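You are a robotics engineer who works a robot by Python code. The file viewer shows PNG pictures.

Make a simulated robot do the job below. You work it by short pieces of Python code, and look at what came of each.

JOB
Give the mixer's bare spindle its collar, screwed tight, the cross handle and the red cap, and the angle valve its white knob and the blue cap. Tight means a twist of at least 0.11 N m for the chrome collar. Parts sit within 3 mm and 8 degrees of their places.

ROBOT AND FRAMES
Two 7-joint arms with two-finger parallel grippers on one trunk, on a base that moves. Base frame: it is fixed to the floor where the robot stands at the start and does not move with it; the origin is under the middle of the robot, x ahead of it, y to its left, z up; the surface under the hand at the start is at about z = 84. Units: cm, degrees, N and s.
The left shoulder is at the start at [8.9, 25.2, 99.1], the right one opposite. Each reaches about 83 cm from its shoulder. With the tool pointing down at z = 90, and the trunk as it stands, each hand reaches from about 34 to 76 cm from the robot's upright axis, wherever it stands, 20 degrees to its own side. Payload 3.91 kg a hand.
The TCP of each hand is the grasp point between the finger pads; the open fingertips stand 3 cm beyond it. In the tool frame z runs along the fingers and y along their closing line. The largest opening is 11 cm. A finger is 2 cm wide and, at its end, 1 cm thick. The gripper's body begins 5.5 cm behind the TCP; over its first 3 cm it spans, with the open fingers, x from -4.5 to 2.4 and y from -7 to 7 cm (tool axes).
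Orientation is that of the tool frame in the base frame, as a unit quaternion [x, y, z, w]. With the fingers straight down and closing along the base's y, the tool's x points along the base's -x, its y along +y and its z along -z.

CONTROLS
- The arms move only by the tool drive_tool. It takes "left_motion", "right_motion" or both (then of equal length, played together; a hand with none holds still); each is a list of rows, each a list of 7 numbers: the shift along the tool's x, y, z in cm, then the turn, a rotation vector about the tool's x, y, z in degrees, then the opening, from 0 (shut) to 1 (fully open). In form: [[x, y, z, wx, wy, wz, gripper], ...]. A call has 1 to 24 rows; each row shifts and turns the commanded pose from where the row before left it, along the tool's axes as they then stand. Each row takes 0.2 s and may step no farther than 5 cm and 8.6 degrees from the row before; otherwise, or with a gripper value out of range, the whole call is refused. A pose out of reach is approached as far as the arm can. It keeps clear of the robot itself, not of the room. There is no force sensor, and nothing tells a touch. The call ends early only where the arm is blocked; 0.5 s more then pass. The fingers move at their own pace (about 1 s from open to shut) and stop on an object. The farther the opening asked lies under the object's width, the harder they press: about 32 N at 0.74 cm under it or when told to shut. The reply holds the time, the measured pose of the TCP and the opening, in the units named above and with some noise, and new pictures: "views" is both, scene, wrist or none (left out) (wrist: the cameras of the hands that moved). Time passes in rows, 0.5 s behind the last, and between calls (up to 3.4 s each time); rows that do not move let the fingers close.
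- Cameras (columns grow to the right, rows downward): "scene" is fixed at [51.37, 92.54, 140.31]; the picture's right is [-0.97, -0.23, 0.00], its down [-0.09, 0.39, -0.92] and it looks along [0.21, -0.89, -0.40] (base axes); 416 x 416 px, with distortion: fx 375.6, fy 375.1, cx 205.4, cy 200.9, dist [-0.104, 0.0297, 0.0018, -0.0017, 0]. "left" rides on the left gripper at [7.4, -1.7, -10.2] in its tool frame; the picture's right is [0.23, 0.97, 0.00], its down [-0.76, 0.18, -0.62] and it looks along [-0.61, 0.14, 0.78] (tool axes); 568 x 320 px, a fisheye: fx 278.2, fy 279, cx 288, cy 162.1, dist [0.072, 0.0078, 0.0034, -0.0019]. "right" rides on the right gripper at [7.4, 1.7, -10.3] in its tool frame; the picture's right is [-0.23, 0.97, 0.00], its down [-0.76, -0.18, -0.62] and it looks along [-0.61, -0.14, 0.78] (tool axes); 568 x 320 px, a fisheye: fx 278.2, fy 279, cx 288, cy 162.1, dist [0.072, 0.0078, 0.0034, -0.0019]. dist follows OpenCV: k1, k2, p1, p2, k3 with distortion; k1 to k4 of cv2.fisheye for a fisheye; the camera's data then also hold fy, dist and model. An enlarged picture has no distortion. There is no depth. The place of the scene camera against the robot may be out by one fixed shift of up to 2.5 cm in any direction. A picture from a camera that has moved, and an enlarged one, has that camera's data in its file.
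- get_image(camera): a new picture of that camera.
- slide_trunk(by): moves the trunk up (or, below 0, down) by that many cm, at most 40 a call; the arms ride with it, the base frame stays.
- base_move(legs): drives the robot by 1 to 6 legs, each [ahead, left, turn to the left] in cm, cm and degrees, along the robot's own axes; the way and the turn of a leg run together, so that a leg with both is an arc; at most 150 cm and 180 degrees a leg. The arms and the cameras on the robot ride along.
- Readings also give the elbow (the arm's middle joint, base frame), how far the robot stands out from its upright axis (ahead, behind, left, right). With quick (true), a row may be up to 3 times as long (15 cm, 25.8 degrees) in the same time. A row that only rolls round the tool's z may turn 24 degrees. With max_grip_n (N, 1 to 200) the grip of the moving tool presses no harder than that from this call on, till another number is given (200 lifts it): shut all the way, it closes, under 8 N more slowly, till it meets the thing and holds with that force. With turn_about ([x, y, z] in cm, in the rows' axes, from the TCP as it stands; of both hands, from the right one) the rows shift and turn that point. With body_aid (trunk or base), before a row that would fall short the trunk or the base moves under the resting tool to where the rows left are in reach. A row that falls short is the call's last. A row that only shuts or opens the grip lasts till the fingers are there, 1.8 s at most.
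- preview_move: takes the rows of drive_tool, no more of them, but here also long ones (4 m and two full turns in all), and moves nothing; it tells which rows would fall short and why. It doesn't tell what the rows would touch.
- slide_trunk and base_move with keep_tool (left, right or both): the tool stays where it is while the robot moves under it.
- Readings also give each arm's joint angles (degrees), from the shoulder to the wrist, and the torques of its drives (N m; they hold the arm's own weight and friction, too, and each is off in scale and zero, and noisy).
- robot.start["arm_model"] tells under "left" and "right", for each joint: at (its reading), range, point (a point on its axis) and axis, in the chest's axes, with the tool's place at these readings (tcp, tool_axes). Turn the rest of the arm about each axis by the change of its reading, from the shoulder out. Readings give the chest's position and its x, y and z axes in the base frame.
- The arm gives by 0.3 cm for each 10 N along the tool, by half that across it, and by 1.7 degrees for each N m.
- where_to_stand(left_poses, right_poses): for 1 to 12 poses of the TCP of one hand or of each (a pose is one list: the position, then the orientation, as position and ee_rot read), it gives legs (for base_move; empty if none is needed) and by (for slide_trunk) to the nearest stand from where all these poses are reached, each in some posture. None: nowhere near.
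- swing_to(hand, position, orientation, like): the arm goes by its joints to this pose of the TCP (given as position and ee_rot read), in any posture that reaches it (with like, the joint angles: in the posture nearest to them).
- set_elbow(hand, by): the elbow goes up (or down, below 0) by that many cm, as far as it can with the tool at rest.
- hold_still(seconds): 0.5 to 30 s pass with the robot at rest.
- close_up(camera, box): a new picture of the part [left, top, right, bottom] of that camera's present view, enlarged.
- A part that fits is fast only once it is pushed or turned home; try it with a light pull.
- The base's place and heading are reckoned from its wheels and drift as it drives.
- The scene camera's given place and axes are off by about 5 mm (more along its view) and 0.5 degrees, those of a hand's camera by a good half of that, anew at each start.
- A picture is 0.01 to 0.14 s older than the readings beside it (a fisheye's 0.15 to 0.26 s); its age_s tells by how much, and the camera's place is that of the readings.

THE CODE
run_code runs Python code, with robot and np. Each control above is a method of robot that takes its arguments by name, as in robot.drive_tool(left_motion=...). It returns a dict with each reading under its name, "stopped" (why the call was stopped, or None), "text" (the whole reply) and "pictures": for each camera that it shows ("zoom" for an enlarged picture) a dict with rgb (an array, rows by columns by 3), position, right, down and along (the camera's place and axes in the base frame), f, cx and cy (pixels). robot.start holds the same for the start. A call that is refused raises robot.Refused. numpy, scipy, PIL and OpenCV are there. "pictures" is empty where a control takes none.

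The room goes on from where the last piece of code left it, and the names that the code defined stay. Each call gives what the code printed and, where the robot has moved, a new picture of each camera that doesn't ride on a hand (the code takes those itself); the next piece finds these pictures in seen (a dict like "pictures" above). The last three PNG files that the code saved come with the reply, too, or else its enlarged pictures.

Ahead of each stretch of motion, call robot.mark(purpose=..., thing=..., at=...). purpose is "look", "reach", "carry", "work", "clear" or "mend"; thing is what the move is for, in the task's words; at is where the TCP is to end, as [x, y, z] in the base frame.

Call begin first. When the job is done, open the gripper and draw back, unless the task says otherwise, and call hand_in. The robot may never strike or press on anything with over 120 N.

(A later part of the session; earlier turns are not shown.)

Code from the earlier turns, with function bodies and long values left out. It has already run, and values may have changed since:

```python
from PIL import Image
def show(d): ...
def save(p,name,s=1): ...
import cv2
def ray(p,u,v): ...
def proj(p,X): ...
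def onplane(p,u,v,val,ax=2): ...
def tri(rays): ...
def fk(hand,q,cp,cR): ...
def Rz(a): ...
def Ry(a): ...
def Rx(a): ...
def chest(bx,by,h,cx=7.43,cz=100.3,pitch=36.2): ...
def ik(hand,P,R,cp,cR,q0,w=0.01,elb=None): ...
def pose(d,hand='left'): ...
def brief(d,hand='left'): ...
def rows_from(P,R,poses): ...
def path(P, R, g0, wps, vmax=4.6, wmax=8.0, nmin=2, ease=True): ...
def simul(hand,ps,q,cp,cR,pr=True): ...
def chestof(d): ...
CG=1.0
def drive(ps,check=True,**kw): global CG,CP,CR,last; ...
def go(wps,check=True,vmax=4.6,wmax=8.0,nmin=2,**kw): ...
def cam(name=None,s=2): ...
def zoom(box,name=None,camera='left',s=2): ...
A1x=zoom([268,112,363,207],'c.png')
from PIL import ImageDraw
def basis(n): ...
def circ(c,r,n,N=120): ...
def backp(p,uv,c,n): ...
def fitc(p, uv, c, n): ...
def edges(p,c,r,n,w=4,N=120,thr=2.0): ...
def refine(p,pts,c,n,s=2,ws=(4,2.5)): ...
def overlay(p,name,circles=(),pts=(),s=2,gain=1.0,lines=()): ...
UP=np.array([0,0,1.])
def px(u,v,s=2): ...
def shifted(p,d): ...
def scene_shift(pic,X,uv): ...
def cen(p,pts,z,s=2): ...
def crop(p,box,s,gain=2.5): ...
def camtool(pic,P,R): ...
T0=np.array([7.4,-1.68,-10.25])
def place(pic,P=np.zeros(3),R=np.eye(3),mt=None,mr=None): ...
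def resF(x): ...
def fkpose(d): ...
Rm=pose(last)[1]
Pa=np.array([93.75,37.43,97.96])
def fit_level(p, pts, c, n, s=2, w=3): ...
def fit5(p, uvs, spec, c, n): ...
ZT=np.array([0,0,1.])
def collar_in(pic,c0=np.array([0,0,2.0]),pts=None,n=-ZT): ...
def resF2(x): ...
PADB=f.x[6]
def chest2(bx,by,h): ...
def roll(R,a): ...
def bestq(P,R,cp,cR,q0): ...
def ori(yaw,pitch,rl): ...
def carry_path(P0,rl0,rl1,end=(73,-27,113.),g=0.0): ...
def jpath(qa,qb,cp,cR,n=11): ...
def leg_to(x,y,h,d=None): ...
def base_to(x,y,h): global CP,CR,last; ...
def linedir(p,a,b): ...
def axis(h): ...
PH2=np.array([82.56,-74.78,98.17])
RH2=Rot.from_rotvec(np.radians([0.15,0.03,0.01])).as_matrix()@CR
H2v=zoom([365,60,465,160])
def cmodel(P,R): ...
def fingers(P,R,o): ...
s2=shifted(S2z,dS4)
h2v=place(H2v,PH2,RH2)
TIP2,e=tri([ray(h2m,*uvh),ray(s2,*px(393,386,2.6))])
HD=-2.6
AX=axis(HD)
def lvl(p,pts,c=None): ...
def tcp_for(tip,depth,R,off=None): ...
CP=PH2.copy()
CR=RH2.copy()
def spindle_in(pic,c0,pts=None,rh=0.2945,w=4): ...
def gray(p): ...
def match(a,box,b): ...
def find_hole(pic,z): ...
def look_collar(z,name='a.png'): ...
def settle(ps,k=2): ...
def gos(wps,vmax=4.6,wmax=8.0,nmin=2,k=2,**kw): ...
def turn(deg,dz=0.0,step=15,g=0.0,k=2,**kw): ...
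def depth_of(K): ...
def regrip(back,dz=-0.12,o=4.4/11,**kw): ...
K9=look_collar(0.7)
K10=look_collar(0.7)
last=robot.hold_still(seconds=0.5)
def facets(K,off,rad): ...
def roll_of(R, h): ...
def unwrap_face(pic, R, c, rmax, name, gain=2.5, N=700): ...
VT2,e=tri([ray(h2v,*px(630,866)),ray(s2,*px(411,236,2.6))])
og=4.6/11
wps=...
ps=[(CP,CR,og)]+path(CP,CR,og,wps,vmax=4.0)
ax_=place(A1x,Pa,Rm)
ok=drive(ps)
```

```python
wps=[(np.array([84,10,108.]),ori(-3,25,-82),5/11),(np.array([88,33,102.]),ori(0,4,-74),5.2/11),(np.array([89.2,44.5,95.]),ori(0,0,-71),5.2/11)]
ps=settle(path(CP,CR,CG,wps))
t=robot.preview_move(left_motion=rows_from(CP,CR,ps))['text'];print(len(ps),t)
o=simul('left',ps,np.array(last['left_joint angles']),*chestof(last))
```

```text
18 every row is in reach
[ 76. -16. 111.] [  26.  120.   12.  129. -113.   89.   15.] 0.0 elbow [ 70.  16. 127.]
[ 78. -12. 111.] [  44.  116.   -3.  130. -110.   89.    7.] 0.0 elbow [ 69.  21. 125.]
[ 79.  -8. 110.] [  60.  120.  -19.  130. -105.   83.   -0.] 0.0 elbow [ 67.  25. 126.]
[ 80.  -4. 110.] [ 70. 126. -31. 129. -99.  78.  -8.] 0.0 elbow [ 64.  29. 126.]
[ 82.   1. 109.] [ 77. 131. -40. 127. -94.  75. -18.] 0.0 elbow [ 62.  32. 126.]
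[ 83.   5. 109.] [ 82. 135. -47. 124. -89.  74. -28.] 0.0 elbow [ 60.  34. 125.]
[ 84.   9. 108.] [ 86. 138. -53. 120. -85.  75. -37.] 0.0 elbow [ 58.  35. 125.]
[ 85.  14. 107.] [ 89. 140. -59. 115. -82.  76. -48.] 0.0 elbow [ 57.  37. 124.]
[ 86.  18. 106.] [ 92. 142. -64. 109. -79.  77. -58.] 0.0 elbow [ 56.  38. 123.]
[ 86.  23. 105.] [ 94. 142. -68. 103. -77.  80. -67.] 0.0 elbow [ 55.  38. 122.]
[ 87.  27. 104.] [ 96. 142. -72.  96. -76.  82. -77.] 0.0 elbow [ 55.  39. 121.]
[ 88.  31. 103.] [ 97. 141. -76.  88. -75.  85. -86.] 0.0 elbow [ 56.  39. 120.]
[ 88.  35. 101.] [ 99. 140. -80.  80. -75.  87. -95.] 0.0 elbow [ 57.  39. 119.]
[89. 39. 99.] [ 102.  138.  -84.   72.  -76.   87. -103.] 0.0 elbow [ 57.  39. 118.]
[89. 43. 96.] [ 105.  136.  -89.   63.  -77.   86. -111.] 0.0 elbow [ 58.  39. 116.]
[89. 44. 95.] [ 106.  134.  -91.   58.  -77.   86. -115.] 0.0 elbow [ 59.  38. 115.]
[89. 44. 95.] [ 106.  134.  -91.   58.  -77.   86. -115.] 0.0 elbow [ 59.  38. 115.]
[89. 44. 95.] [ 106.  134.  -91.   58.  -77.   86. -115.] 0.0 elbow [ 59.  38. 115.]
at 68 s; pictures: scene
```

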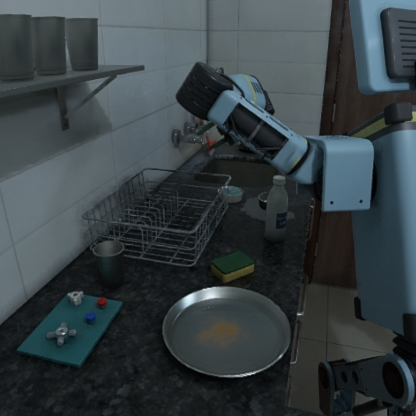

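```python
robot.mark(purpose='reach',thing='cross handle',at=[89.2,45.3,89.3])
drive(ps)
def est(d=None,pic=None):
    d=d or last;a=[pose(d)[0],fkpose(d)[0]]
    if pic is not None: a.append(pic['position']-pose(d)[1]@T0)
    return np.mean(a,0)
X1=cam('a.png');PX1=est(last,X1);RX1=pose(last)[1];print(PX1)
```

```text
at [89.1  44.59 94.92] err [-0.1   0.09 -0.08] rot err [-0.13  0.19  0.2 ] open 5.08 q [108.2, 134.8, -89.8, 58.4, -79.1, 87.8, -114.7] tau [-10.22, 4.43, 6.65, -1.16, -0.07, -0.12, 0.01] elbow [58.8, 38.57, 114.94]
[89.127 44.565 94.851]
at 72 s; pictures: scene, a.png
```

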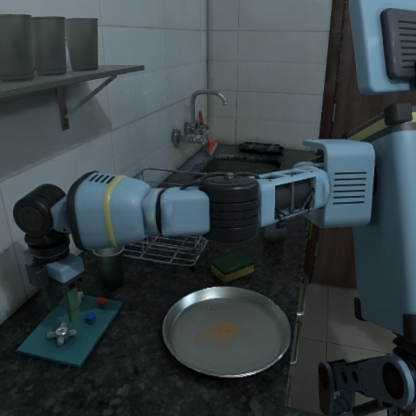

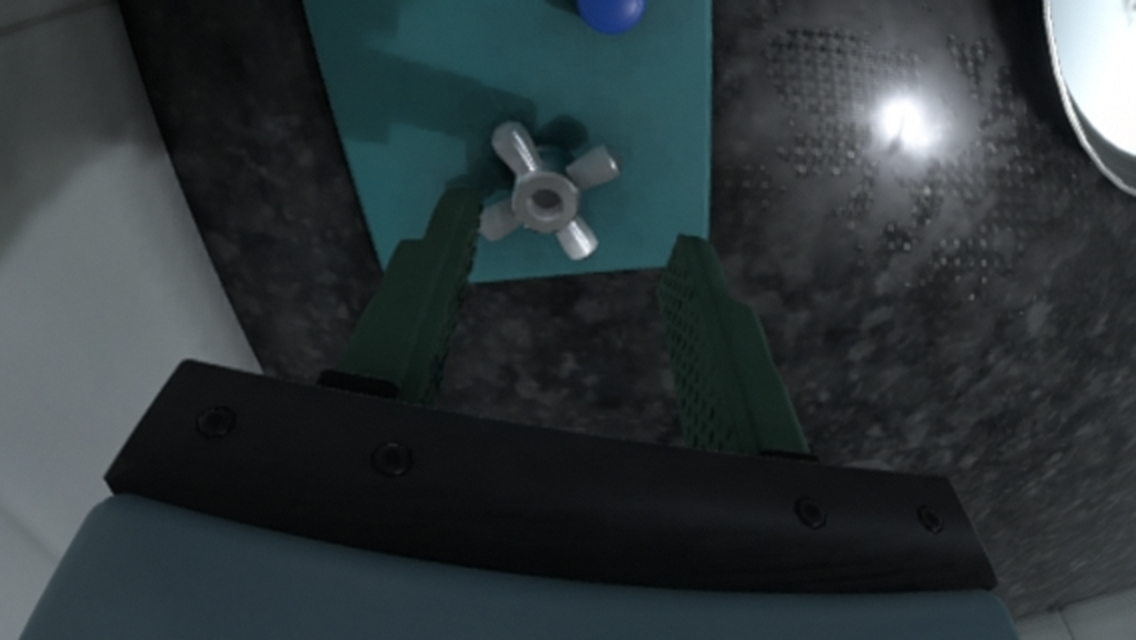

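```python
X1c=zoom([228,50,324,146],'a.png')
XS=zoom([35,285,105,355],camera='scene');overlay(XS,'b.png',s=2.6,gain=2)
```

```text
at 72 s; pictures: a.png, b.png
```

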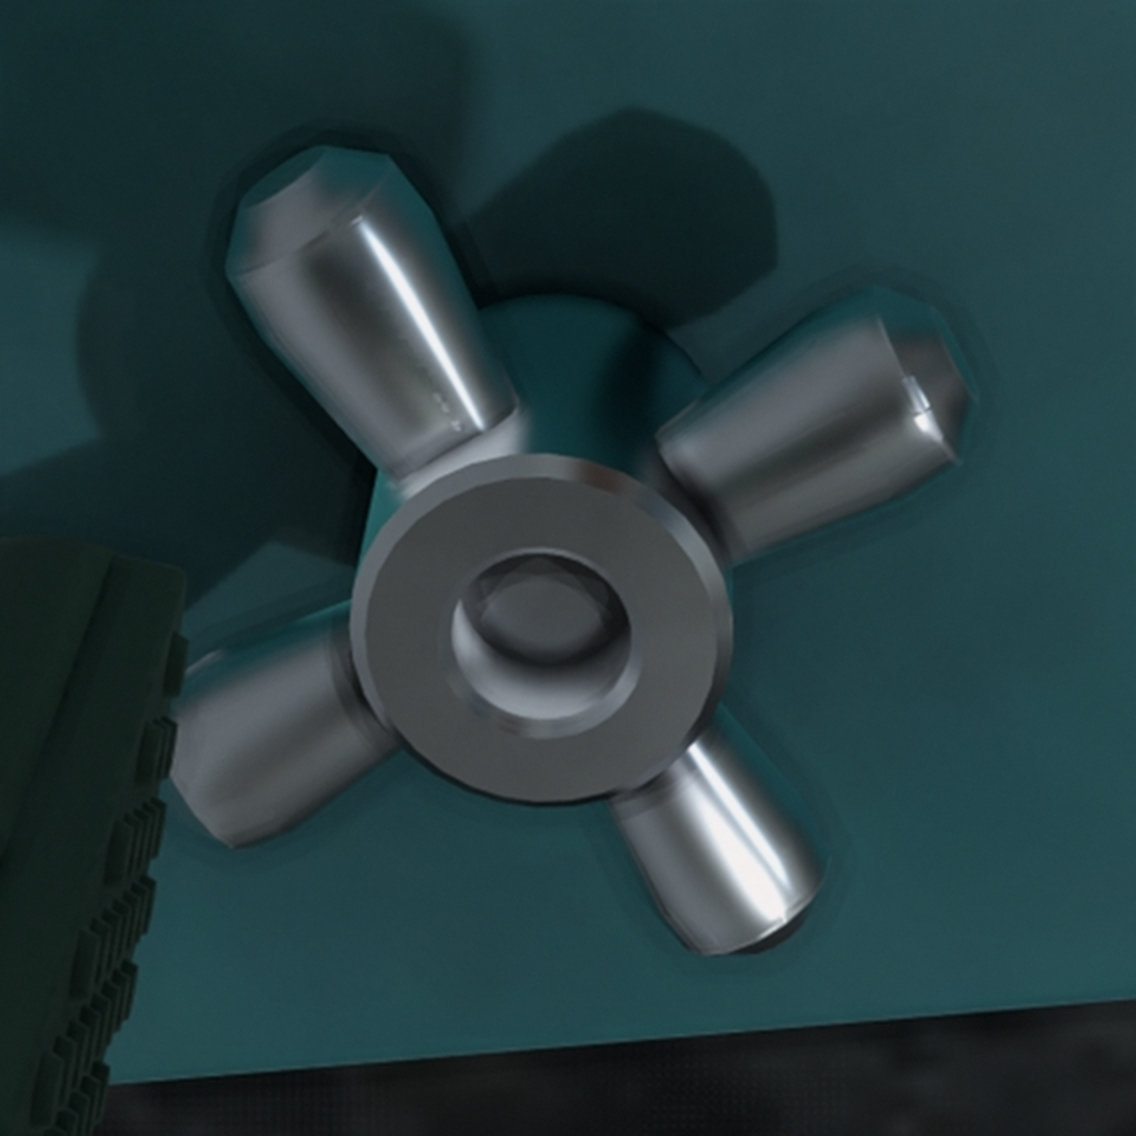

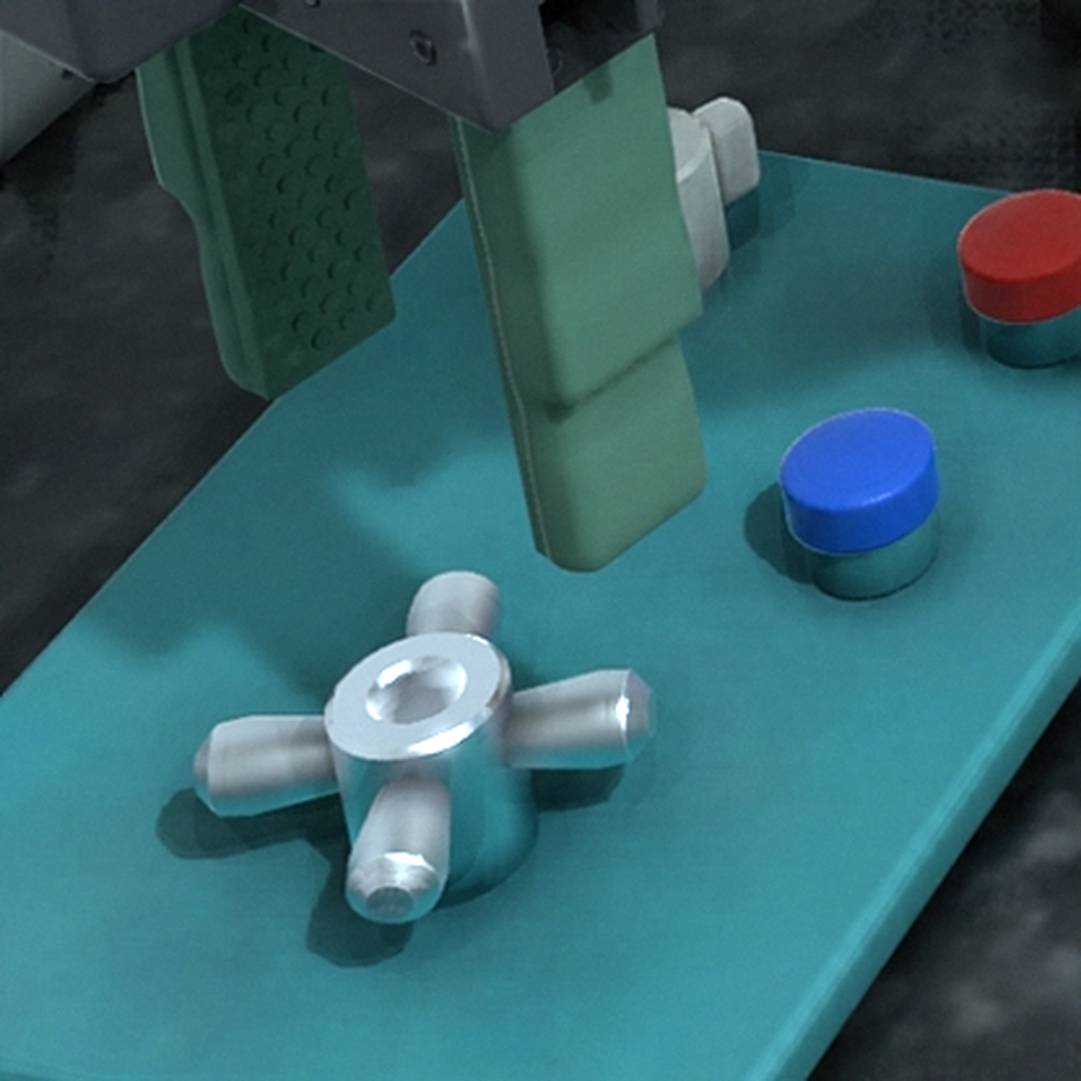

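```python
RX1=ori(0,0,-71)
x1=place(X1c,PX1,RX1)
X=np.array([PX1+RX1@np.array([x*0.97,y*(2.54+PADB),3]) for x,y in((-1,-1),(1,-1),(-1,1))])
dS5,res=scene_shift(XS,X,np.array([px(270,400,2.6),px(397,322,2.6),px(537,549,2.6)]));print(dS5,res)
xs=shifted(XS,dS5)
ptsT=[(364,640),(540,477),(718,630),(545,801)]
ca=cen(x1,ptsT,87.85);print(ca)
cb=fitc(xs,[px(*q,2.6) for q in[(367,703),(420,657),(465,680),(405,722)]],np.array([89,45,87.85]),UP);print(cb)
XC,e=tri([ray(x1,*proj(x1,ca[0])[0]),ray(xs,*proj(xs,cb[0])[0])]);print(XC,e)
XC,rt,_=cen(x1,ptsT,XC[2]);print(XC,rt)
print('hub edge',fit_level(x1,[(352,620),(440,478),(540,454),(680,510),(733,620)],XC,UP,w=0))
print('hole',fit_level(x1,[(441,640),(540,548),(644,640),(543,738)],XC,UP,w=0),fit_level(x1,[(452,640),(540,553),(632,635),(543,719)],XC,UP,w=0))
print('floor',fit_level(x1,[(465,605),(490,645),(548,667),(605,645),(627,612)],XC,UP,w=0))
for dz in(2.5,2.6,2.7,2.8): print(dz,np.linalg.norm((onplane(x1,*px(560,294),XC[2]-dz)-XC)[:2]))
for dz in(0.8,0.9,1.0):
  print(dz)
  for a,b in(((226,272),(390,155)),((878,287),(962,462)),((700,952),(826,878)),((235,847),(170,680))):
    A=onplane(x1,*px(*a),XC[2]-dz)-XC;B=onplane(x1,*px(*b),XC[2]-dz)-XC;m=(A+B)/2
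    print('  ',np.degrees(np.arctan2(m[1],m[0])).round(1),np.linalg.norm(m[:2]).round(2),np.linalg.norm(A-B).round(2))
```

```text
[-1.951  0.565 -0.058] [ 0.881  0.422 -0.22  -1.165 -0.642  0.693  0.015  0.019 -0.017]
(array([90.219, 45.279, 87.85 ]), np.float64(1.0548627538452569), 0.0029197410134671475)
(array([90.127, 45.186, 87.85 ]), np.float64(0.6129666635412626), 0.002654208249983747)
[90.161 45.229 87.883] [0.06106947142497382, 0.061069471424987455]
[90.216 45.263 87.883] 1.052796912827857
hub edge (array([-0.127,  1.147]), 0.008096573050784484)
hole (array([-0.   ,  0.614]), 0.006854563765230082) (array([-0.098,  0.542]), 0.002011043065714091)
floor (array([-0.739,  0.515]), 0.0014578016550460537)
2.5 1.2058000000415534
2.6 1.168811029084325
2.7 1.1318357105340344
2.8 1.0948754275683714
0.8
   -66.3 2.63 1.2
   -155.1 2.63 1.19
   114.2 2.72 1.01
   23.0 2.57 1.24
0.9
   -65.7 2.61 1.2
   -155.9 2.61 1.2
   113.6 2.77 1.02
   23.9 2.62 1.25
1.0
   -65.0 2.59 1.21
   -156.7 2.6 1.21
   113.0 2.83 1.02
   24.7 2.66 1.25
at 72 s; pictures: none, as the robot has not moved
```

```python
CP=PX1.copy();CR=RX1.copy()
Rg=ori(0,0,-69)
tg=np.array([XC[0],XC[1],89.05])
ps=path(CP,CR,CG,[(tg+[0,0,2.8],Rg,5.0/11),(tg,Rg,5.0/11)],vmax=1.8)
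ps+=[ps[-1]]+[(tg,Rg,0.0)]
drive(settle(ps,1),max_grip_n=30)
X2c=zoom([225,75,355,205],'a.png')
overlay(zoom([35,285,105,355],camera='scene'),'b.png',s=2.6,gain=2)
```

```text
at [90.23 45.34 89.08] err [0.014 0.077 0.03 ] rot err [-0.04  0.25 -0.03] open 3.48 q [114.6, 131.1, -98.6, 52.6, -80.0, 82.5, -119.6] tau [-9.96, 1.27, 5.97, -0.98, 0.01, 0.02, -0.05] elbow [60.62, 37.82, 111.45]
at 74 s; pictures: scene, a.png, b.png
```

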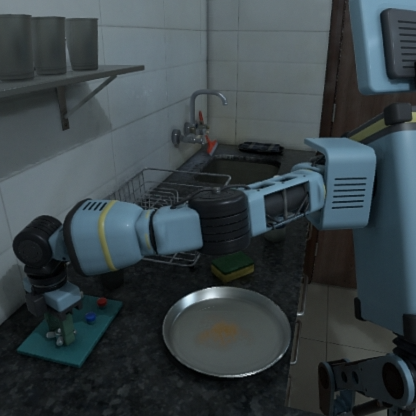

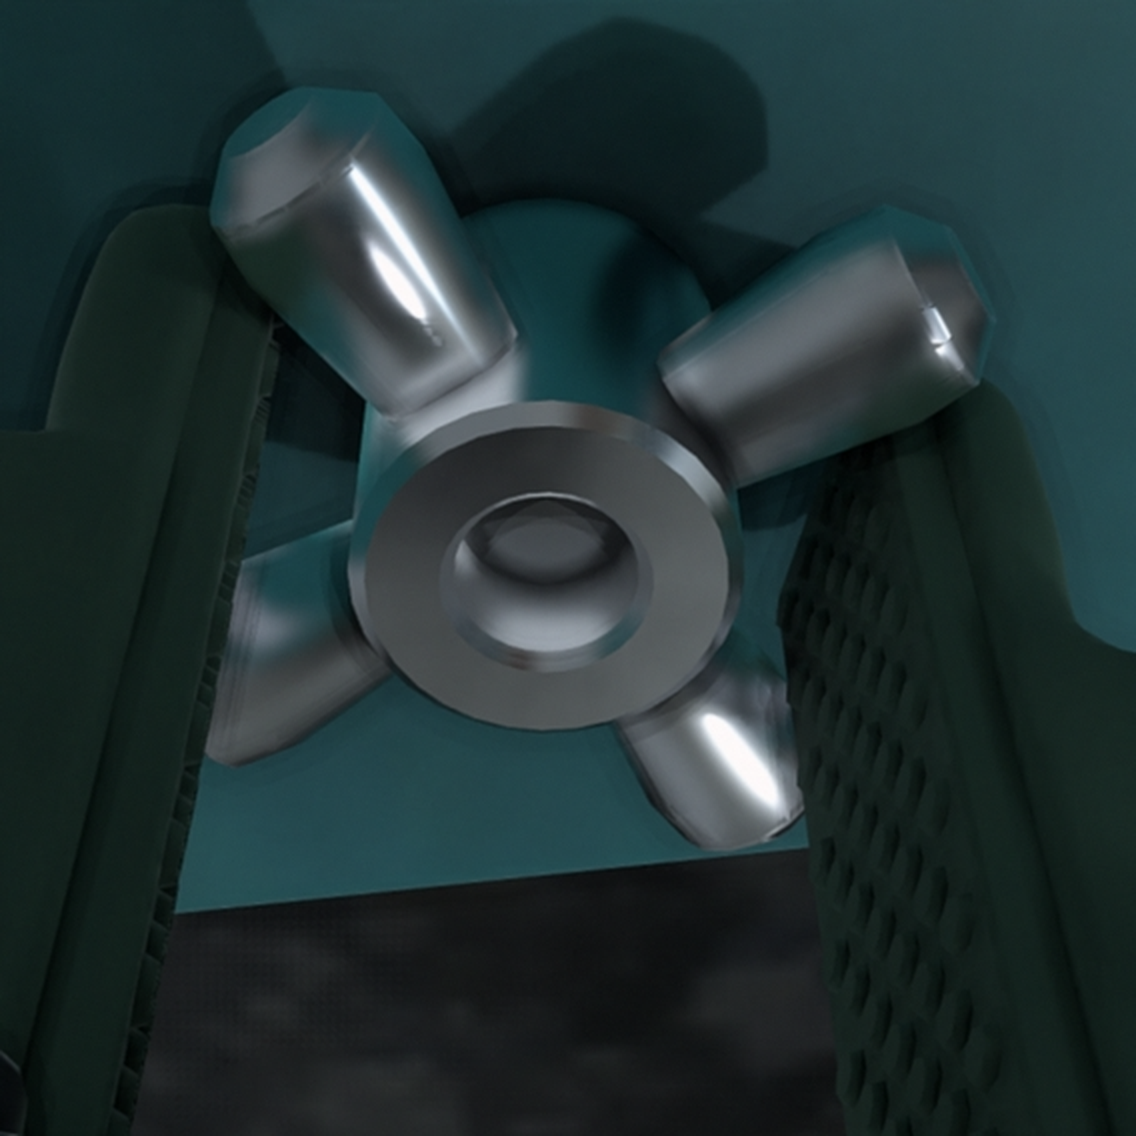

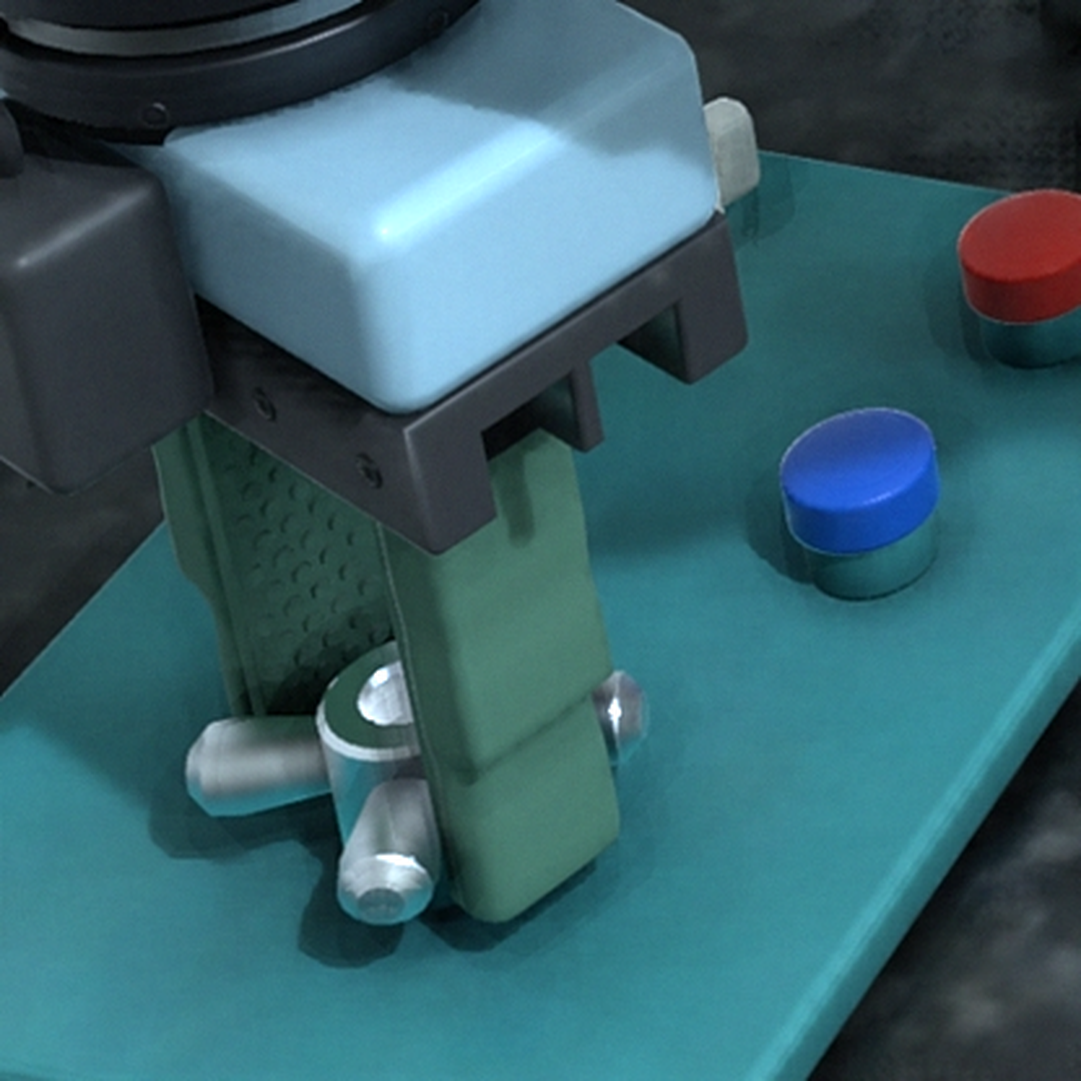

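```python
def cross_in(pic,c0,pts=None,w=4):
    g=place(pic);n=-ZT;c0=np.array(c0,float)
    if pts is not None: c,r_,e,u1=refine(g,pts,c0,n,ws=(2.5,2))
    else:
        u1=edges(g,c0,1.05,n,w);c,r_,e=fitc(g,u1,c0,n);u1=edges(g,c,r_,n,2)
    c,nn,e=fit5(g,[u1],[(0,1.05)],c,n)
    u2=edges(g,c,0.612,nn,1.5)
    return fit5(g,[u1,u2],[(0,1.05),(0,0.612)],c,nn),(c,nn,e)
o=cross_in(X2c,[0,0,1.2],[(365,575),(545,426),(729,572),(548,729)]);print(o)
g=place(X2c);cx=o[0][0]
for a,b in(((210,212),(378,93)),((888,206),(980,385))):
    m=(onplane(g,*px(*a),cx[2]+0.9)+onplane(g,*px(*b),cx[2]+0.9))/2-cx;print(np.degrees(np.arctan2(m[1],m[0])))
def carry_ps(rl0,rl1,g=0.0,end=(75,-18,111.5)):
    wps=[(CP+[0,0,5.],ori(0,0,rl0),g),(np.array([87.5,min(CP[1]-6,33),102.]),ori(0,6,rl0+(rl1-rl0)*0.15),g),(np.array([83,8,109.]),ori(-5,40,rl0+(rl1-rl0)*0.6),g),(np.array(end,float),ori(-15,75,rl1),g)]
    return path(CP,CR,CG,wps)
ps=carry_ps(-69,-135)
print(len(ps),robot.preview_move(left_motion=rows_from(CP,CR,ps))['text'])
o=simul('left',ps,np.array(last['left_joint angles']),*chestof(last))
```

```text
((array([0.015, 0.003, 1.153]), array([ 0.002,  0.005, -1.   ]), 0.0039166124212457465), (array([-0.003,  0.007,  1.184]), array([ 0.005,  0.008, -1.   ]), 0.0017804390295232952))
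-45.08639081624369
45.11178814966732
18 every row is in reach
[90. 45. 91.] [ 112.  132.  -95.   53.  -79.   85. -119.] 0.0 elbow [ 60.  38. 113.]
[90. 45. 96.] [ 107.  133.  -89.   56.  -78.   87. -116.] 0.0 elbow [ 60.  38. 115.]
[89. 41. 98.] [ 104.  138.  -84.   67.  -77.   87. -106.] 0.0 elbow [ 58.  39. 117.]
[ 88.  38. 100.] [102. 140. -81.  77. -77.  87. -95.] 0.0 elbow [ 56.  39. 118.]
[ 88.  34. 102.] [100. 142. -77.  86. -76.  86. -85.] 0.0 elbow [ 55.  39. 119.]
[ 87.  30. 103.] [100. 145. -74.  95. -77.  82. -73.] 0.0 elbow [ 54.  40. 120.]
[ 86.  25. 105.] [100. 146. -71. 104. -79.  79. -61.] 0.0 elbow [ 53.  40. 120.]
[ 85.  21. 106.] [ 99. 146. -67. 111. -82.  75. -49.] 0.0 elbow [ 53.  40. 121.]
[ 85.  17. 107.] [ 98. 145. -64. 118. -86.  72. -35.] 0.0 elbow [ 54.  40. 121.]
[ 84.  13. 108.] [ 96. 143. -59. 124. -93.  71. -20.] 0.0 elbow [ 55.  39. 122.]
[ 83.   9. 109.] [  93.  139.  -55.  130. -100.   73.   -4.] 0.0 elbow [ 57.  37. 122.]
[ 82.   5. 109.] [  91.  134.  -51.  134. -106.   75.    9.] 0.0 elbow [ 60.  36. 122.]
[ 81.   0. 110.] [  89.  128.  -46.  137. -113.   79.   21.] 0.0 elbow [ 63.  34. 122.]
[ 80.  -4. 111.] [  85.  119.  -41.  140. -121.   86.   31.] 0.0 elbow [ 66.  30. 120.]
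[ 79.  -8. 111.] [  80.  108.  -34.  141. -130.   97.   37.] 0.0 elbow [ 70.  26. 118.]
[ 77. -12. 111.] [  81.   91.  -32.  140. -144.  110.   36.] 0.0 elbow [ 74.  19. 112.]
[ 76. -16. 111.] [ 125.   82.  -81.  138. -153.  115.   41.] 0.0 elbow [ 75.  14. 112.]
[ 75. -18. 112.] [ 143.   78. -102.  137. -154.  115.   48.] 0.0 elbow [ 75.  12. 114.]
at 74 s; pictures: scene
```

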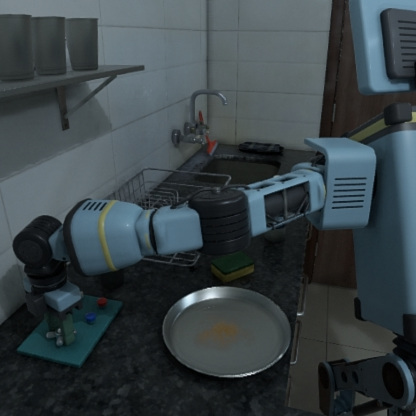

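```python
def carry_ps(rl0,rl1,g=0.0,end=(75,-18.5,111.5),pitch=55):
    wps=[(CP+[0,0,5.],ori(0,0,rl0),g),(np.array([88,min(CP[1]-5,33),102.]),ori(0,4,rl0+(rl1-rl0)*0.2),g),(np.array([84,10,108.5]),ori(-3,25,rl0+(rl1-rl0)*0.65),g),(np.array(end,float),ori(-13,pitch,rl1),g)]
    return path(CP,CR,CG,wps)
ps=carry_ps(-69,-125)
print(len(ps),robot.preview_move(left_motion=rows_from(CP,CR,ps))['text'])
o=simul('left',ps,np.array(last['left_joint angles']),*chestof(last))
```

```text
18 every row is in reach
[90. 45. 91.] [ 112.  132.  -95.   53.  -79.   85. -119.] 0.0 elbow [ 60.  38. 113.]
[90. 45. 96.] [ 107.  133.  -89.   55.  -78.   88. -116.] 0.0 elbow [ 60.  38. 115.]
[89. 41. 98.] [ 103.  137.  -84.   66.  -77.   88. -105.] 0.0 elbow [ 58.  39. 117.]
[ 89.  37. 100.] [101. 139. -81.  75. -76.  88. -95.] 0.0 elbow [ 57.  39. 118.]
[ 88.  33. 102.] [ 99. 140. -77.  83. -76.  88. -84.] 0.0 elbow [ 56.  39. 119.]
[ 87.  29. 103.] [ 98. 142. -73.  92. -75.  85. -73.] 0.0 elbow [ 56.  39. 120.]
[ 87.  25. 105.] [ 97. 143. -70.  99. -76.  83. -61.] 0.0 elbow [ 55.  39. 121.]
[ 86.  21. 106.] [ 95. 142. -66. 106. -77.  80. -49.] 0.0 elbow [ 55.  39. 122.]
[ 85.  17. 107.] [ 93. 141. -61. 111. -79.  78. -37.] 0.0 elbow [ 56.  38. 123.]
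[ 85.  13. 108.] [ 89. 139. -56. 116. -82.  77. -23.] 0.0 elbow [ 57.  37. 124.]
[ 84.   8. 109.] [ 86. 136. -51. 120. -86.  77. -11.] 0.0 elbow [ 59.  35. 124.]
[ 83.   4. 109.] [ 83. 133. -45. 124. -90.  76.  -0.] 0.0 elbow [ 61.  34. 125.]
[ 81.  -0. 110.] [ 78. 129. -38. 127. -94.  78.  10.] 0.0 elbow [ 63.  32. 125.]
[ 80.  -4. 111.] [  71.  124.  -29.  129. -100.   81.   21.] 0.0 elbow [ 65.  29. 125.]
[ 79.  -8. 111.] [  59.  120.  -17.  130. -104.   84.   30.] 0.0 elbow [ 67.  25. 126.]
[ 77. -13. 111.] [  43.  122.   -3.  130. -107.   83.   41.] 0.0 elbow [ 68.  21. 128.]
[ 76. -17. 111.] [  29.  128.    7.  129. -109.   82.   51.] 0.0 elbow [ 67.  16. 131.]
[ 75. -18. 112.] [  23.  131.   11.  128. -110.   82.   56.] 0.0 elbow [ 67.  13. 132.]
at 74 s; pictures: scene
```

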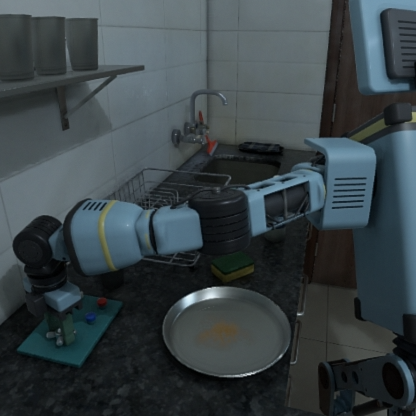

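```python
robot.mark(purpose='carry',thing='cross handle',at=[70.5,-74,111.5])
ok=drive(ps)
if ok and last['left_elbow'][2]>122 and last['left_opening']>3.2:
    base_to(10.6,-47,-71)
    Y1=cam('a.png');PY1=est(last,Y1);RY1=pose(last)[1]
    Y1c=zoom([225,75,355,205],'b.png');print(cross_in(Y1c,[0.015,0,1.16]))
```

```text
at [ 75.   -18.53 111.65] err [ 0.   -0.03  0.15] rot err [-0.14  0.24  0.13] open 3.46 q [20.3, 124.6, 17.1, 127.4, -112.6, 88.1, 53.1] tau [10.26, 10.45, 6.16, -3.94, -0.93, 0.17, -0.05] elbow [68.83, 13.4, 129.27]
None [11.15, -46.51, -71.1] [ 70.5  -74.14 111.54] [20.4, 124.5, 17.0, 127.4, -112.7, 88.1, 53.0] 3.46
((array([ 0.002, -0.001,  1.163]), array([ 0.012, -0.003, -1.   ]), 0.0032821678875986082), (array([-0.008,  0.003,  1.178]), array([ 0.015, -0.009, -1.   ]), 0.00291073135262776))
at 82 s; pictures: scene, a.png, b.png
```

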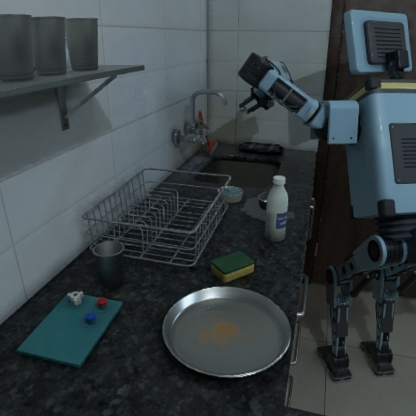

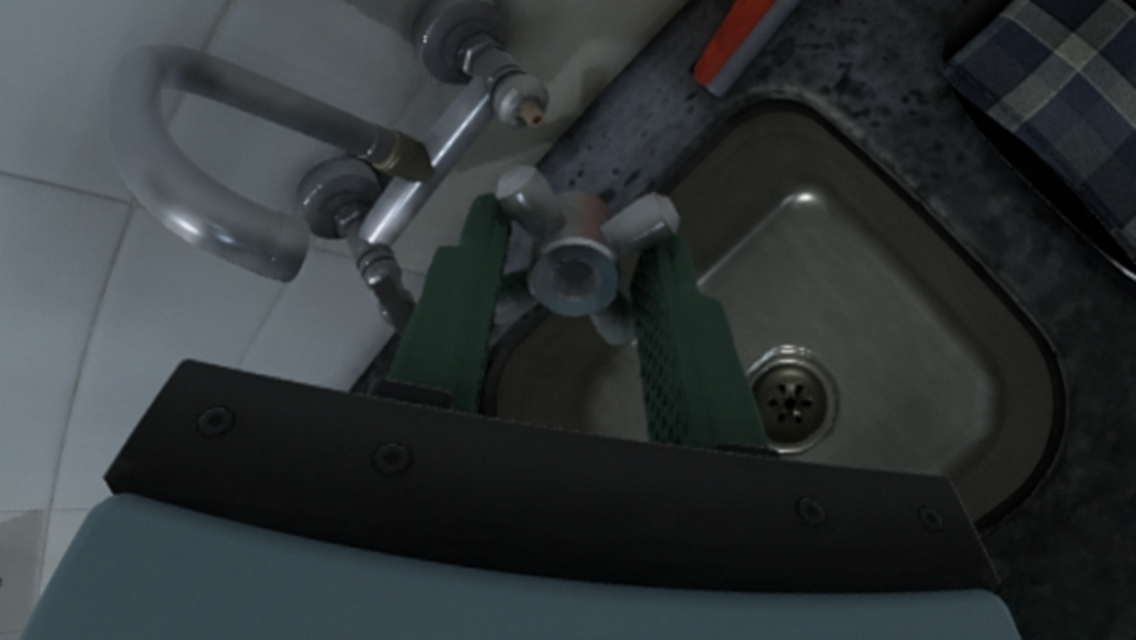

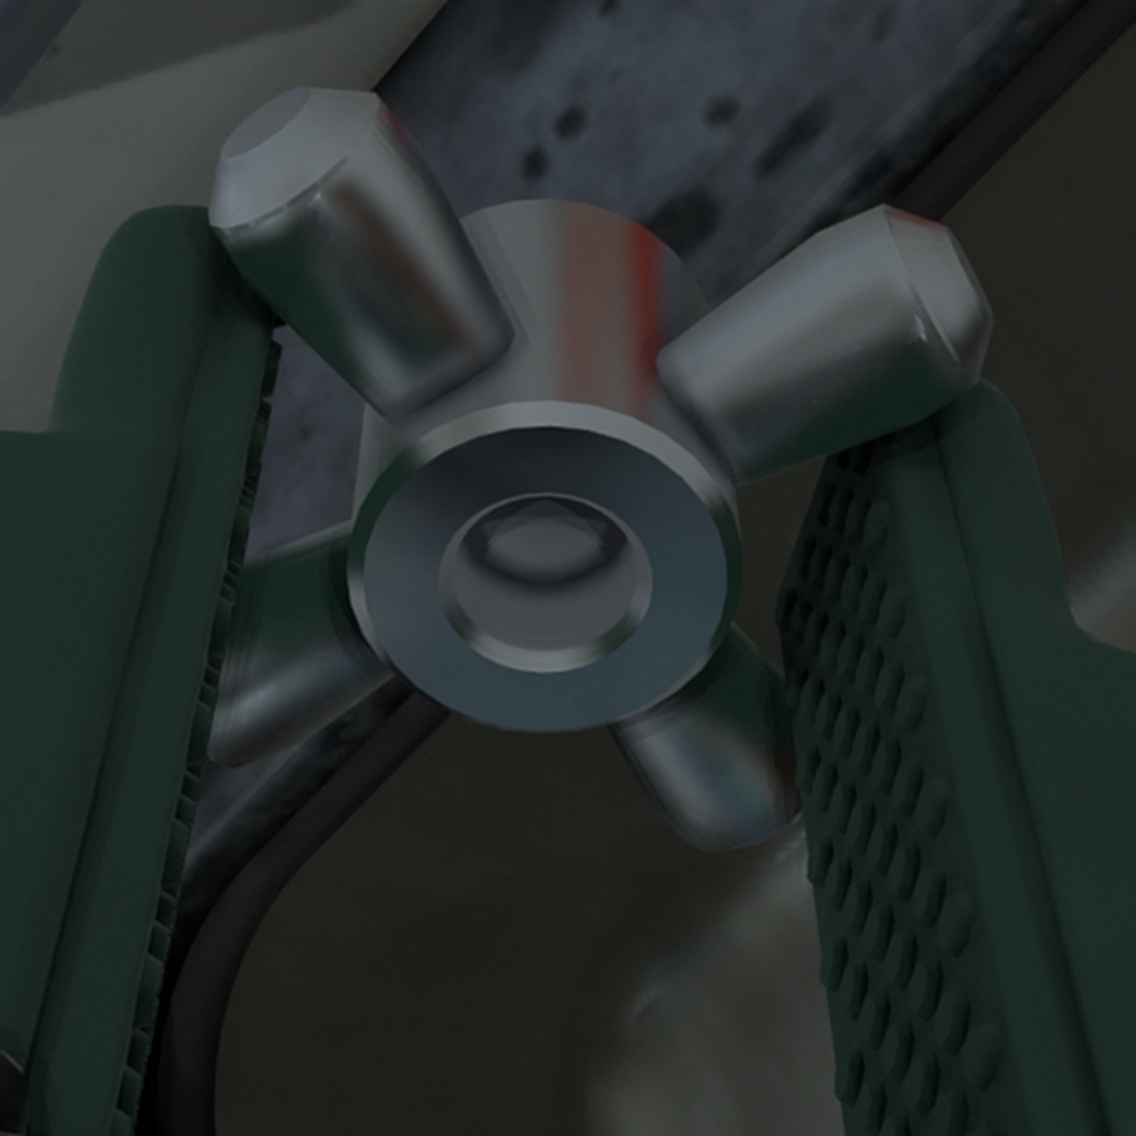

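```python
Y1m=zoom([232,20,292,80],'a.png')
y1=place(Y1m,PY1,RY1)
c0=find_hole(Y1m,5);uv=proj(place(Y1m),c0)[0];print(uv*2)
print(onplane(y1,*uv,98.63))
y1f=place(Y1,PY1,RY1);print(linedir(y1f,px(690,0),px(535,165)))
```

```text
[690.44  767.789]
[ 88.416 -74.798  98.63 ]
86.34602918737338
at 82 s; pictures: a.png
```

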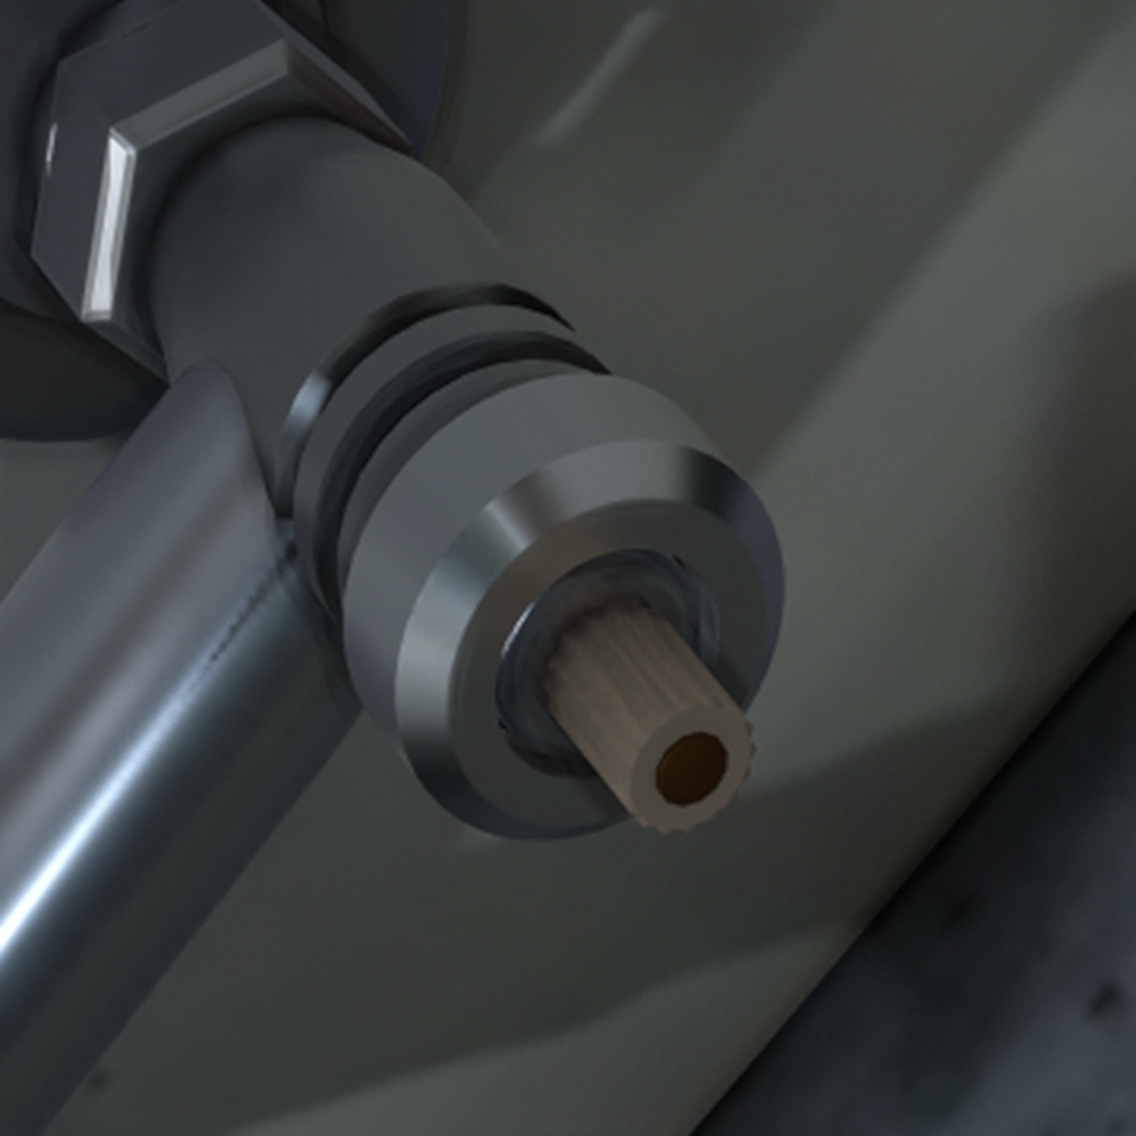

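```python
TIP=onplane(y1,*uv,98.63);HD=-3.2;AX=axis(HD);n=-AX
c=TIP+1.33*AX
u2=edges(y1,c+0.25*AX,1.65,n,5);cc,r_,e=fitc(y1,u2,c+0.25*AX,n);print(cc,r_,e);u2=edges(y1,cc,r_,n,2)
o=fit5(y1,[u2],[(-0.25,1.65)],c,n);print(o,np.degrees(np.arctan2(-o[1][1],-o[1][0])))
CP=PY1.copy();CR=RY1.copy()
R2=ori(HD,90,-135)
tgt=TIP-(3.85+3.2)*AX
wps=[(np.array([74.5,-74.5,102.5]),ori(-7,80,-132),0),(tgt,R2,0)]
robot.mark(purpose='carry',thing='cross handle to the mixer spindle',at=[float(x) for x in tgt])
gos(wps,vmax=3.5)
Y2=cam('a.png');PY2=est(last,Y2);RY2=pose(last)[1]
Y2c=zoom([238,45,338,145],'b.png')
Y2s=zoom([196,120,231,155],camera='scene');overlay(Y2s,'c.png',s=2.6,gain=2)
```

```text
[ 89.993 -74.891  98.62 ] 1.6410290829210235 0.0030748815431814736
(array([ 89.915, -74.856,  98.466]), array([-0.998,  0.061,  0.004]), 0.0020043082799189316) -3.4685760834002517
at [ 81.43 -74.55  98.72] err [ 0.053 -0.146  0.09 ] rot err [-0.08 -0.23 -0.05] open 3.45 q [-19.5, 132.9, 6.0, 114.0, -153.3, 99.9, 101.2] tau [15.24, 7.42, 4.41, -2.21, -0.66, 0.84, -0.06] elbow [65.83, -55.48, 123.64]
at 84 s; pictures: scene, a.png, b.png, c.png
```

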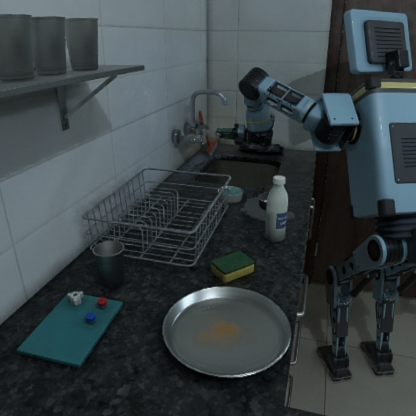

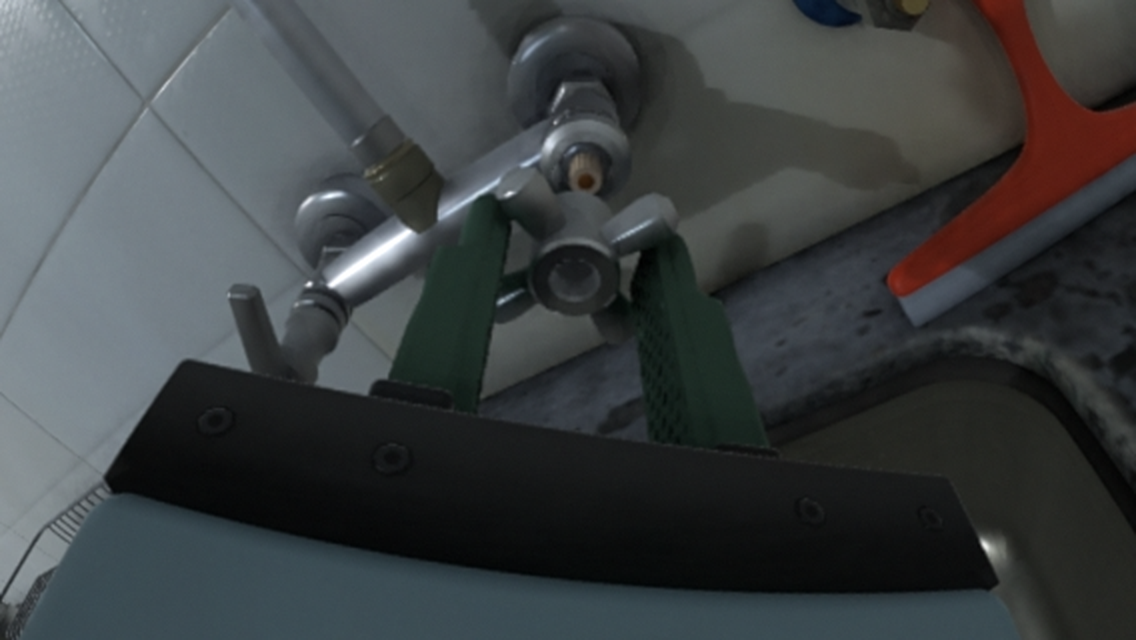

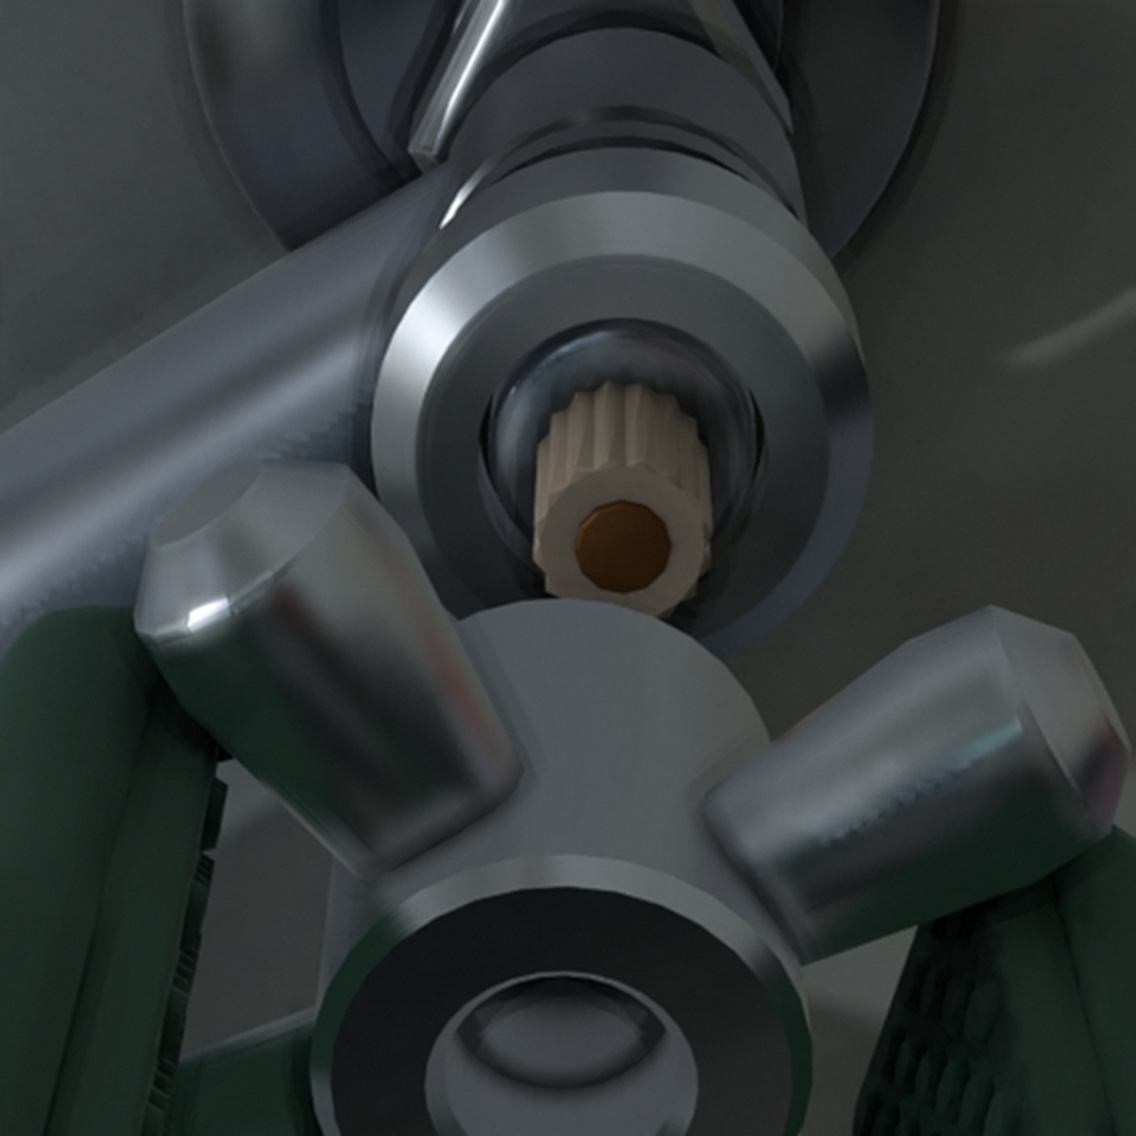

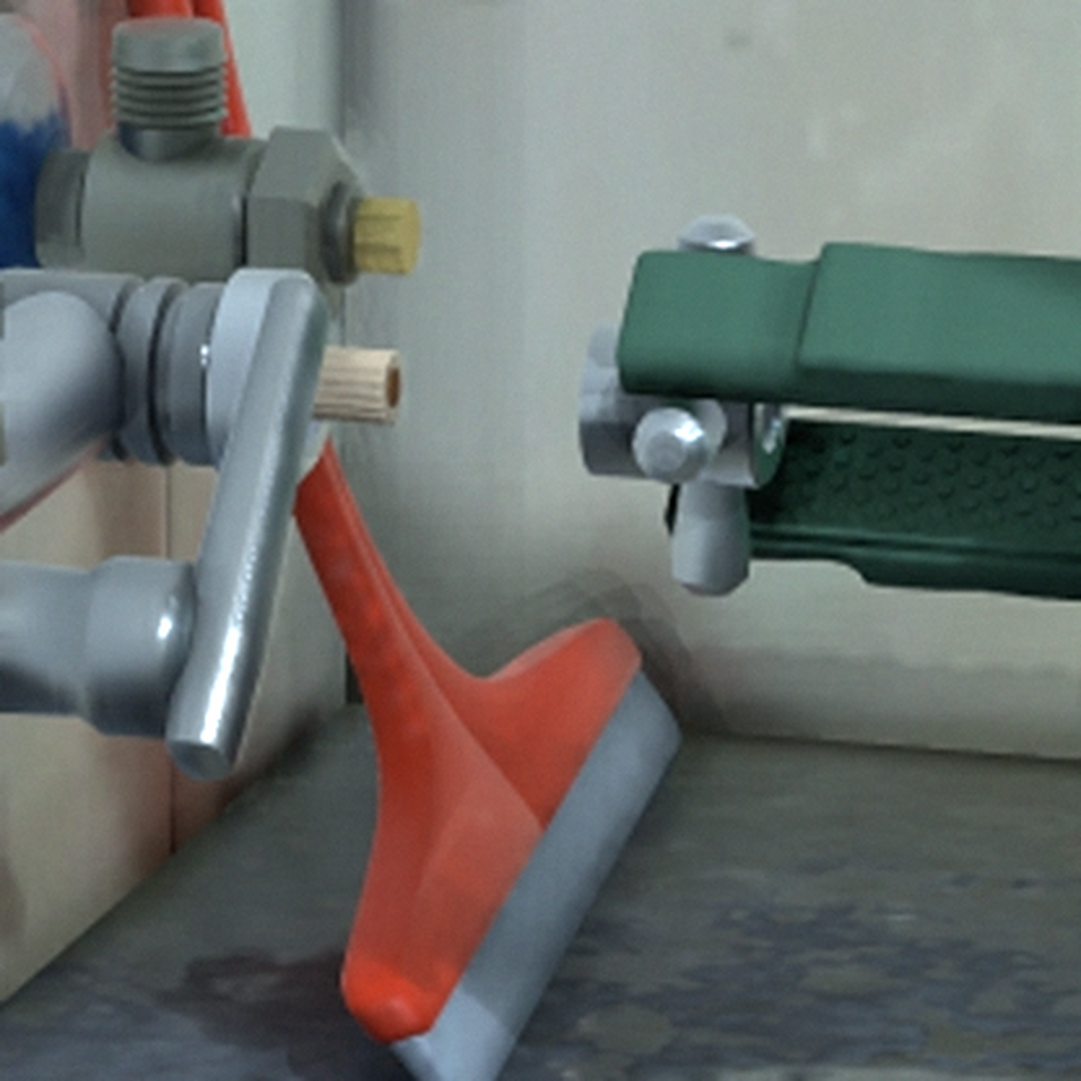

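```python
def mixer_in(pic,ptsO,z0,hole=True):
    g=place(pic);n=-ZT
    c,r_,e=fitc(g,[px(*q) for q in ptsO],np.array([0,0,z0]),n)
    u2=edges(g,c,r_,n,3);c,r_,e=fitc(g,u2,c,n);u2=edges(g,c,r_,n,1.5)
    c=g['position']+(c-g['position'])*1.65/r_+0.25*n
    u1=edges(g,c,0.95,n,2.5);us=[u2,u1];sp=[(-0.25,1.65),(0,0.95)]
    o1=fit5(g,us,sp,c,n)
    if hole:
        h=spindle_in(pic,find_hole(pic,c[2]-1.33),w=5);uh=edges(g,h[1],h[2],n,2)
        o2=fit5(g,us+[uh],sp+[(1.33,0.2965)],c,n);return o1,o2,o2[0]+1.33*o2[1]
    return o1
o=mixer_in(Y2c,[(372,430),(450,250),(620,191),(800,260),(873,430)],8.5);print(o)
Y2d=zoom([225,75,355,205]);print(cross_in(Y2d,[0.0,0,1.17]))
g=place(Y2c);print('hub end',[np.linalg.norm(onplane(g,*px(560,599),z)[:2]).round(3) for z in(3.7,3.8,3.9)])
print('world',PY2+RY2@o[2],-RY2@o[1][1],PY2)
y2=place(Y2,PY2,RY2);print(linedir(y2,px(480,383),px(1020,145)))
tipT=o[2]
# scene check: shift the scene camera onto the tip, overlay the hub
dS6,res=scene_shift(Y2s,np.array([PY2+RY2@tipT]),np.array([px(393,386,2.6)]))
overlay(shifted(Y2s,dS6),'a.png',circles=[(PY2+RY2@[0,0,z],r_,RY2[:,2]) for z,r_ in((1.17,1.05),(3.85,1.15))],s=2.6,gain=2)
```

```text
((array([-0.014,  0.361,  8.594]), array([ 0.001, -0.006, -1.   ]), 0.0024824375592760184), (array([-0.015,  0.36 ,  8.595]), array([ 0.004, -0.009, -1.   ]), 0.002739180274363595), array([-0.01 ,  0.349,  7.266]))
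((array([0.006, 0.002, 1.152]), array([ 0.014, -0.004, -1.   ]), 0.003250016976366288), (array([0.   , 0.004, 1.158]), array([ 0.018, -0.009, -1.   ]), 0.002658789802511441))
hub end [np.float64(1.217), np.float64(1.171), np.float64(1.125)]
world [ 88.725 -75.13   98.47 ] [ 0.998 -0.06  -0.005] [ 81.484 -74.478  98.694]
83.93797476379473
at 84 s; pictures: a.png
```

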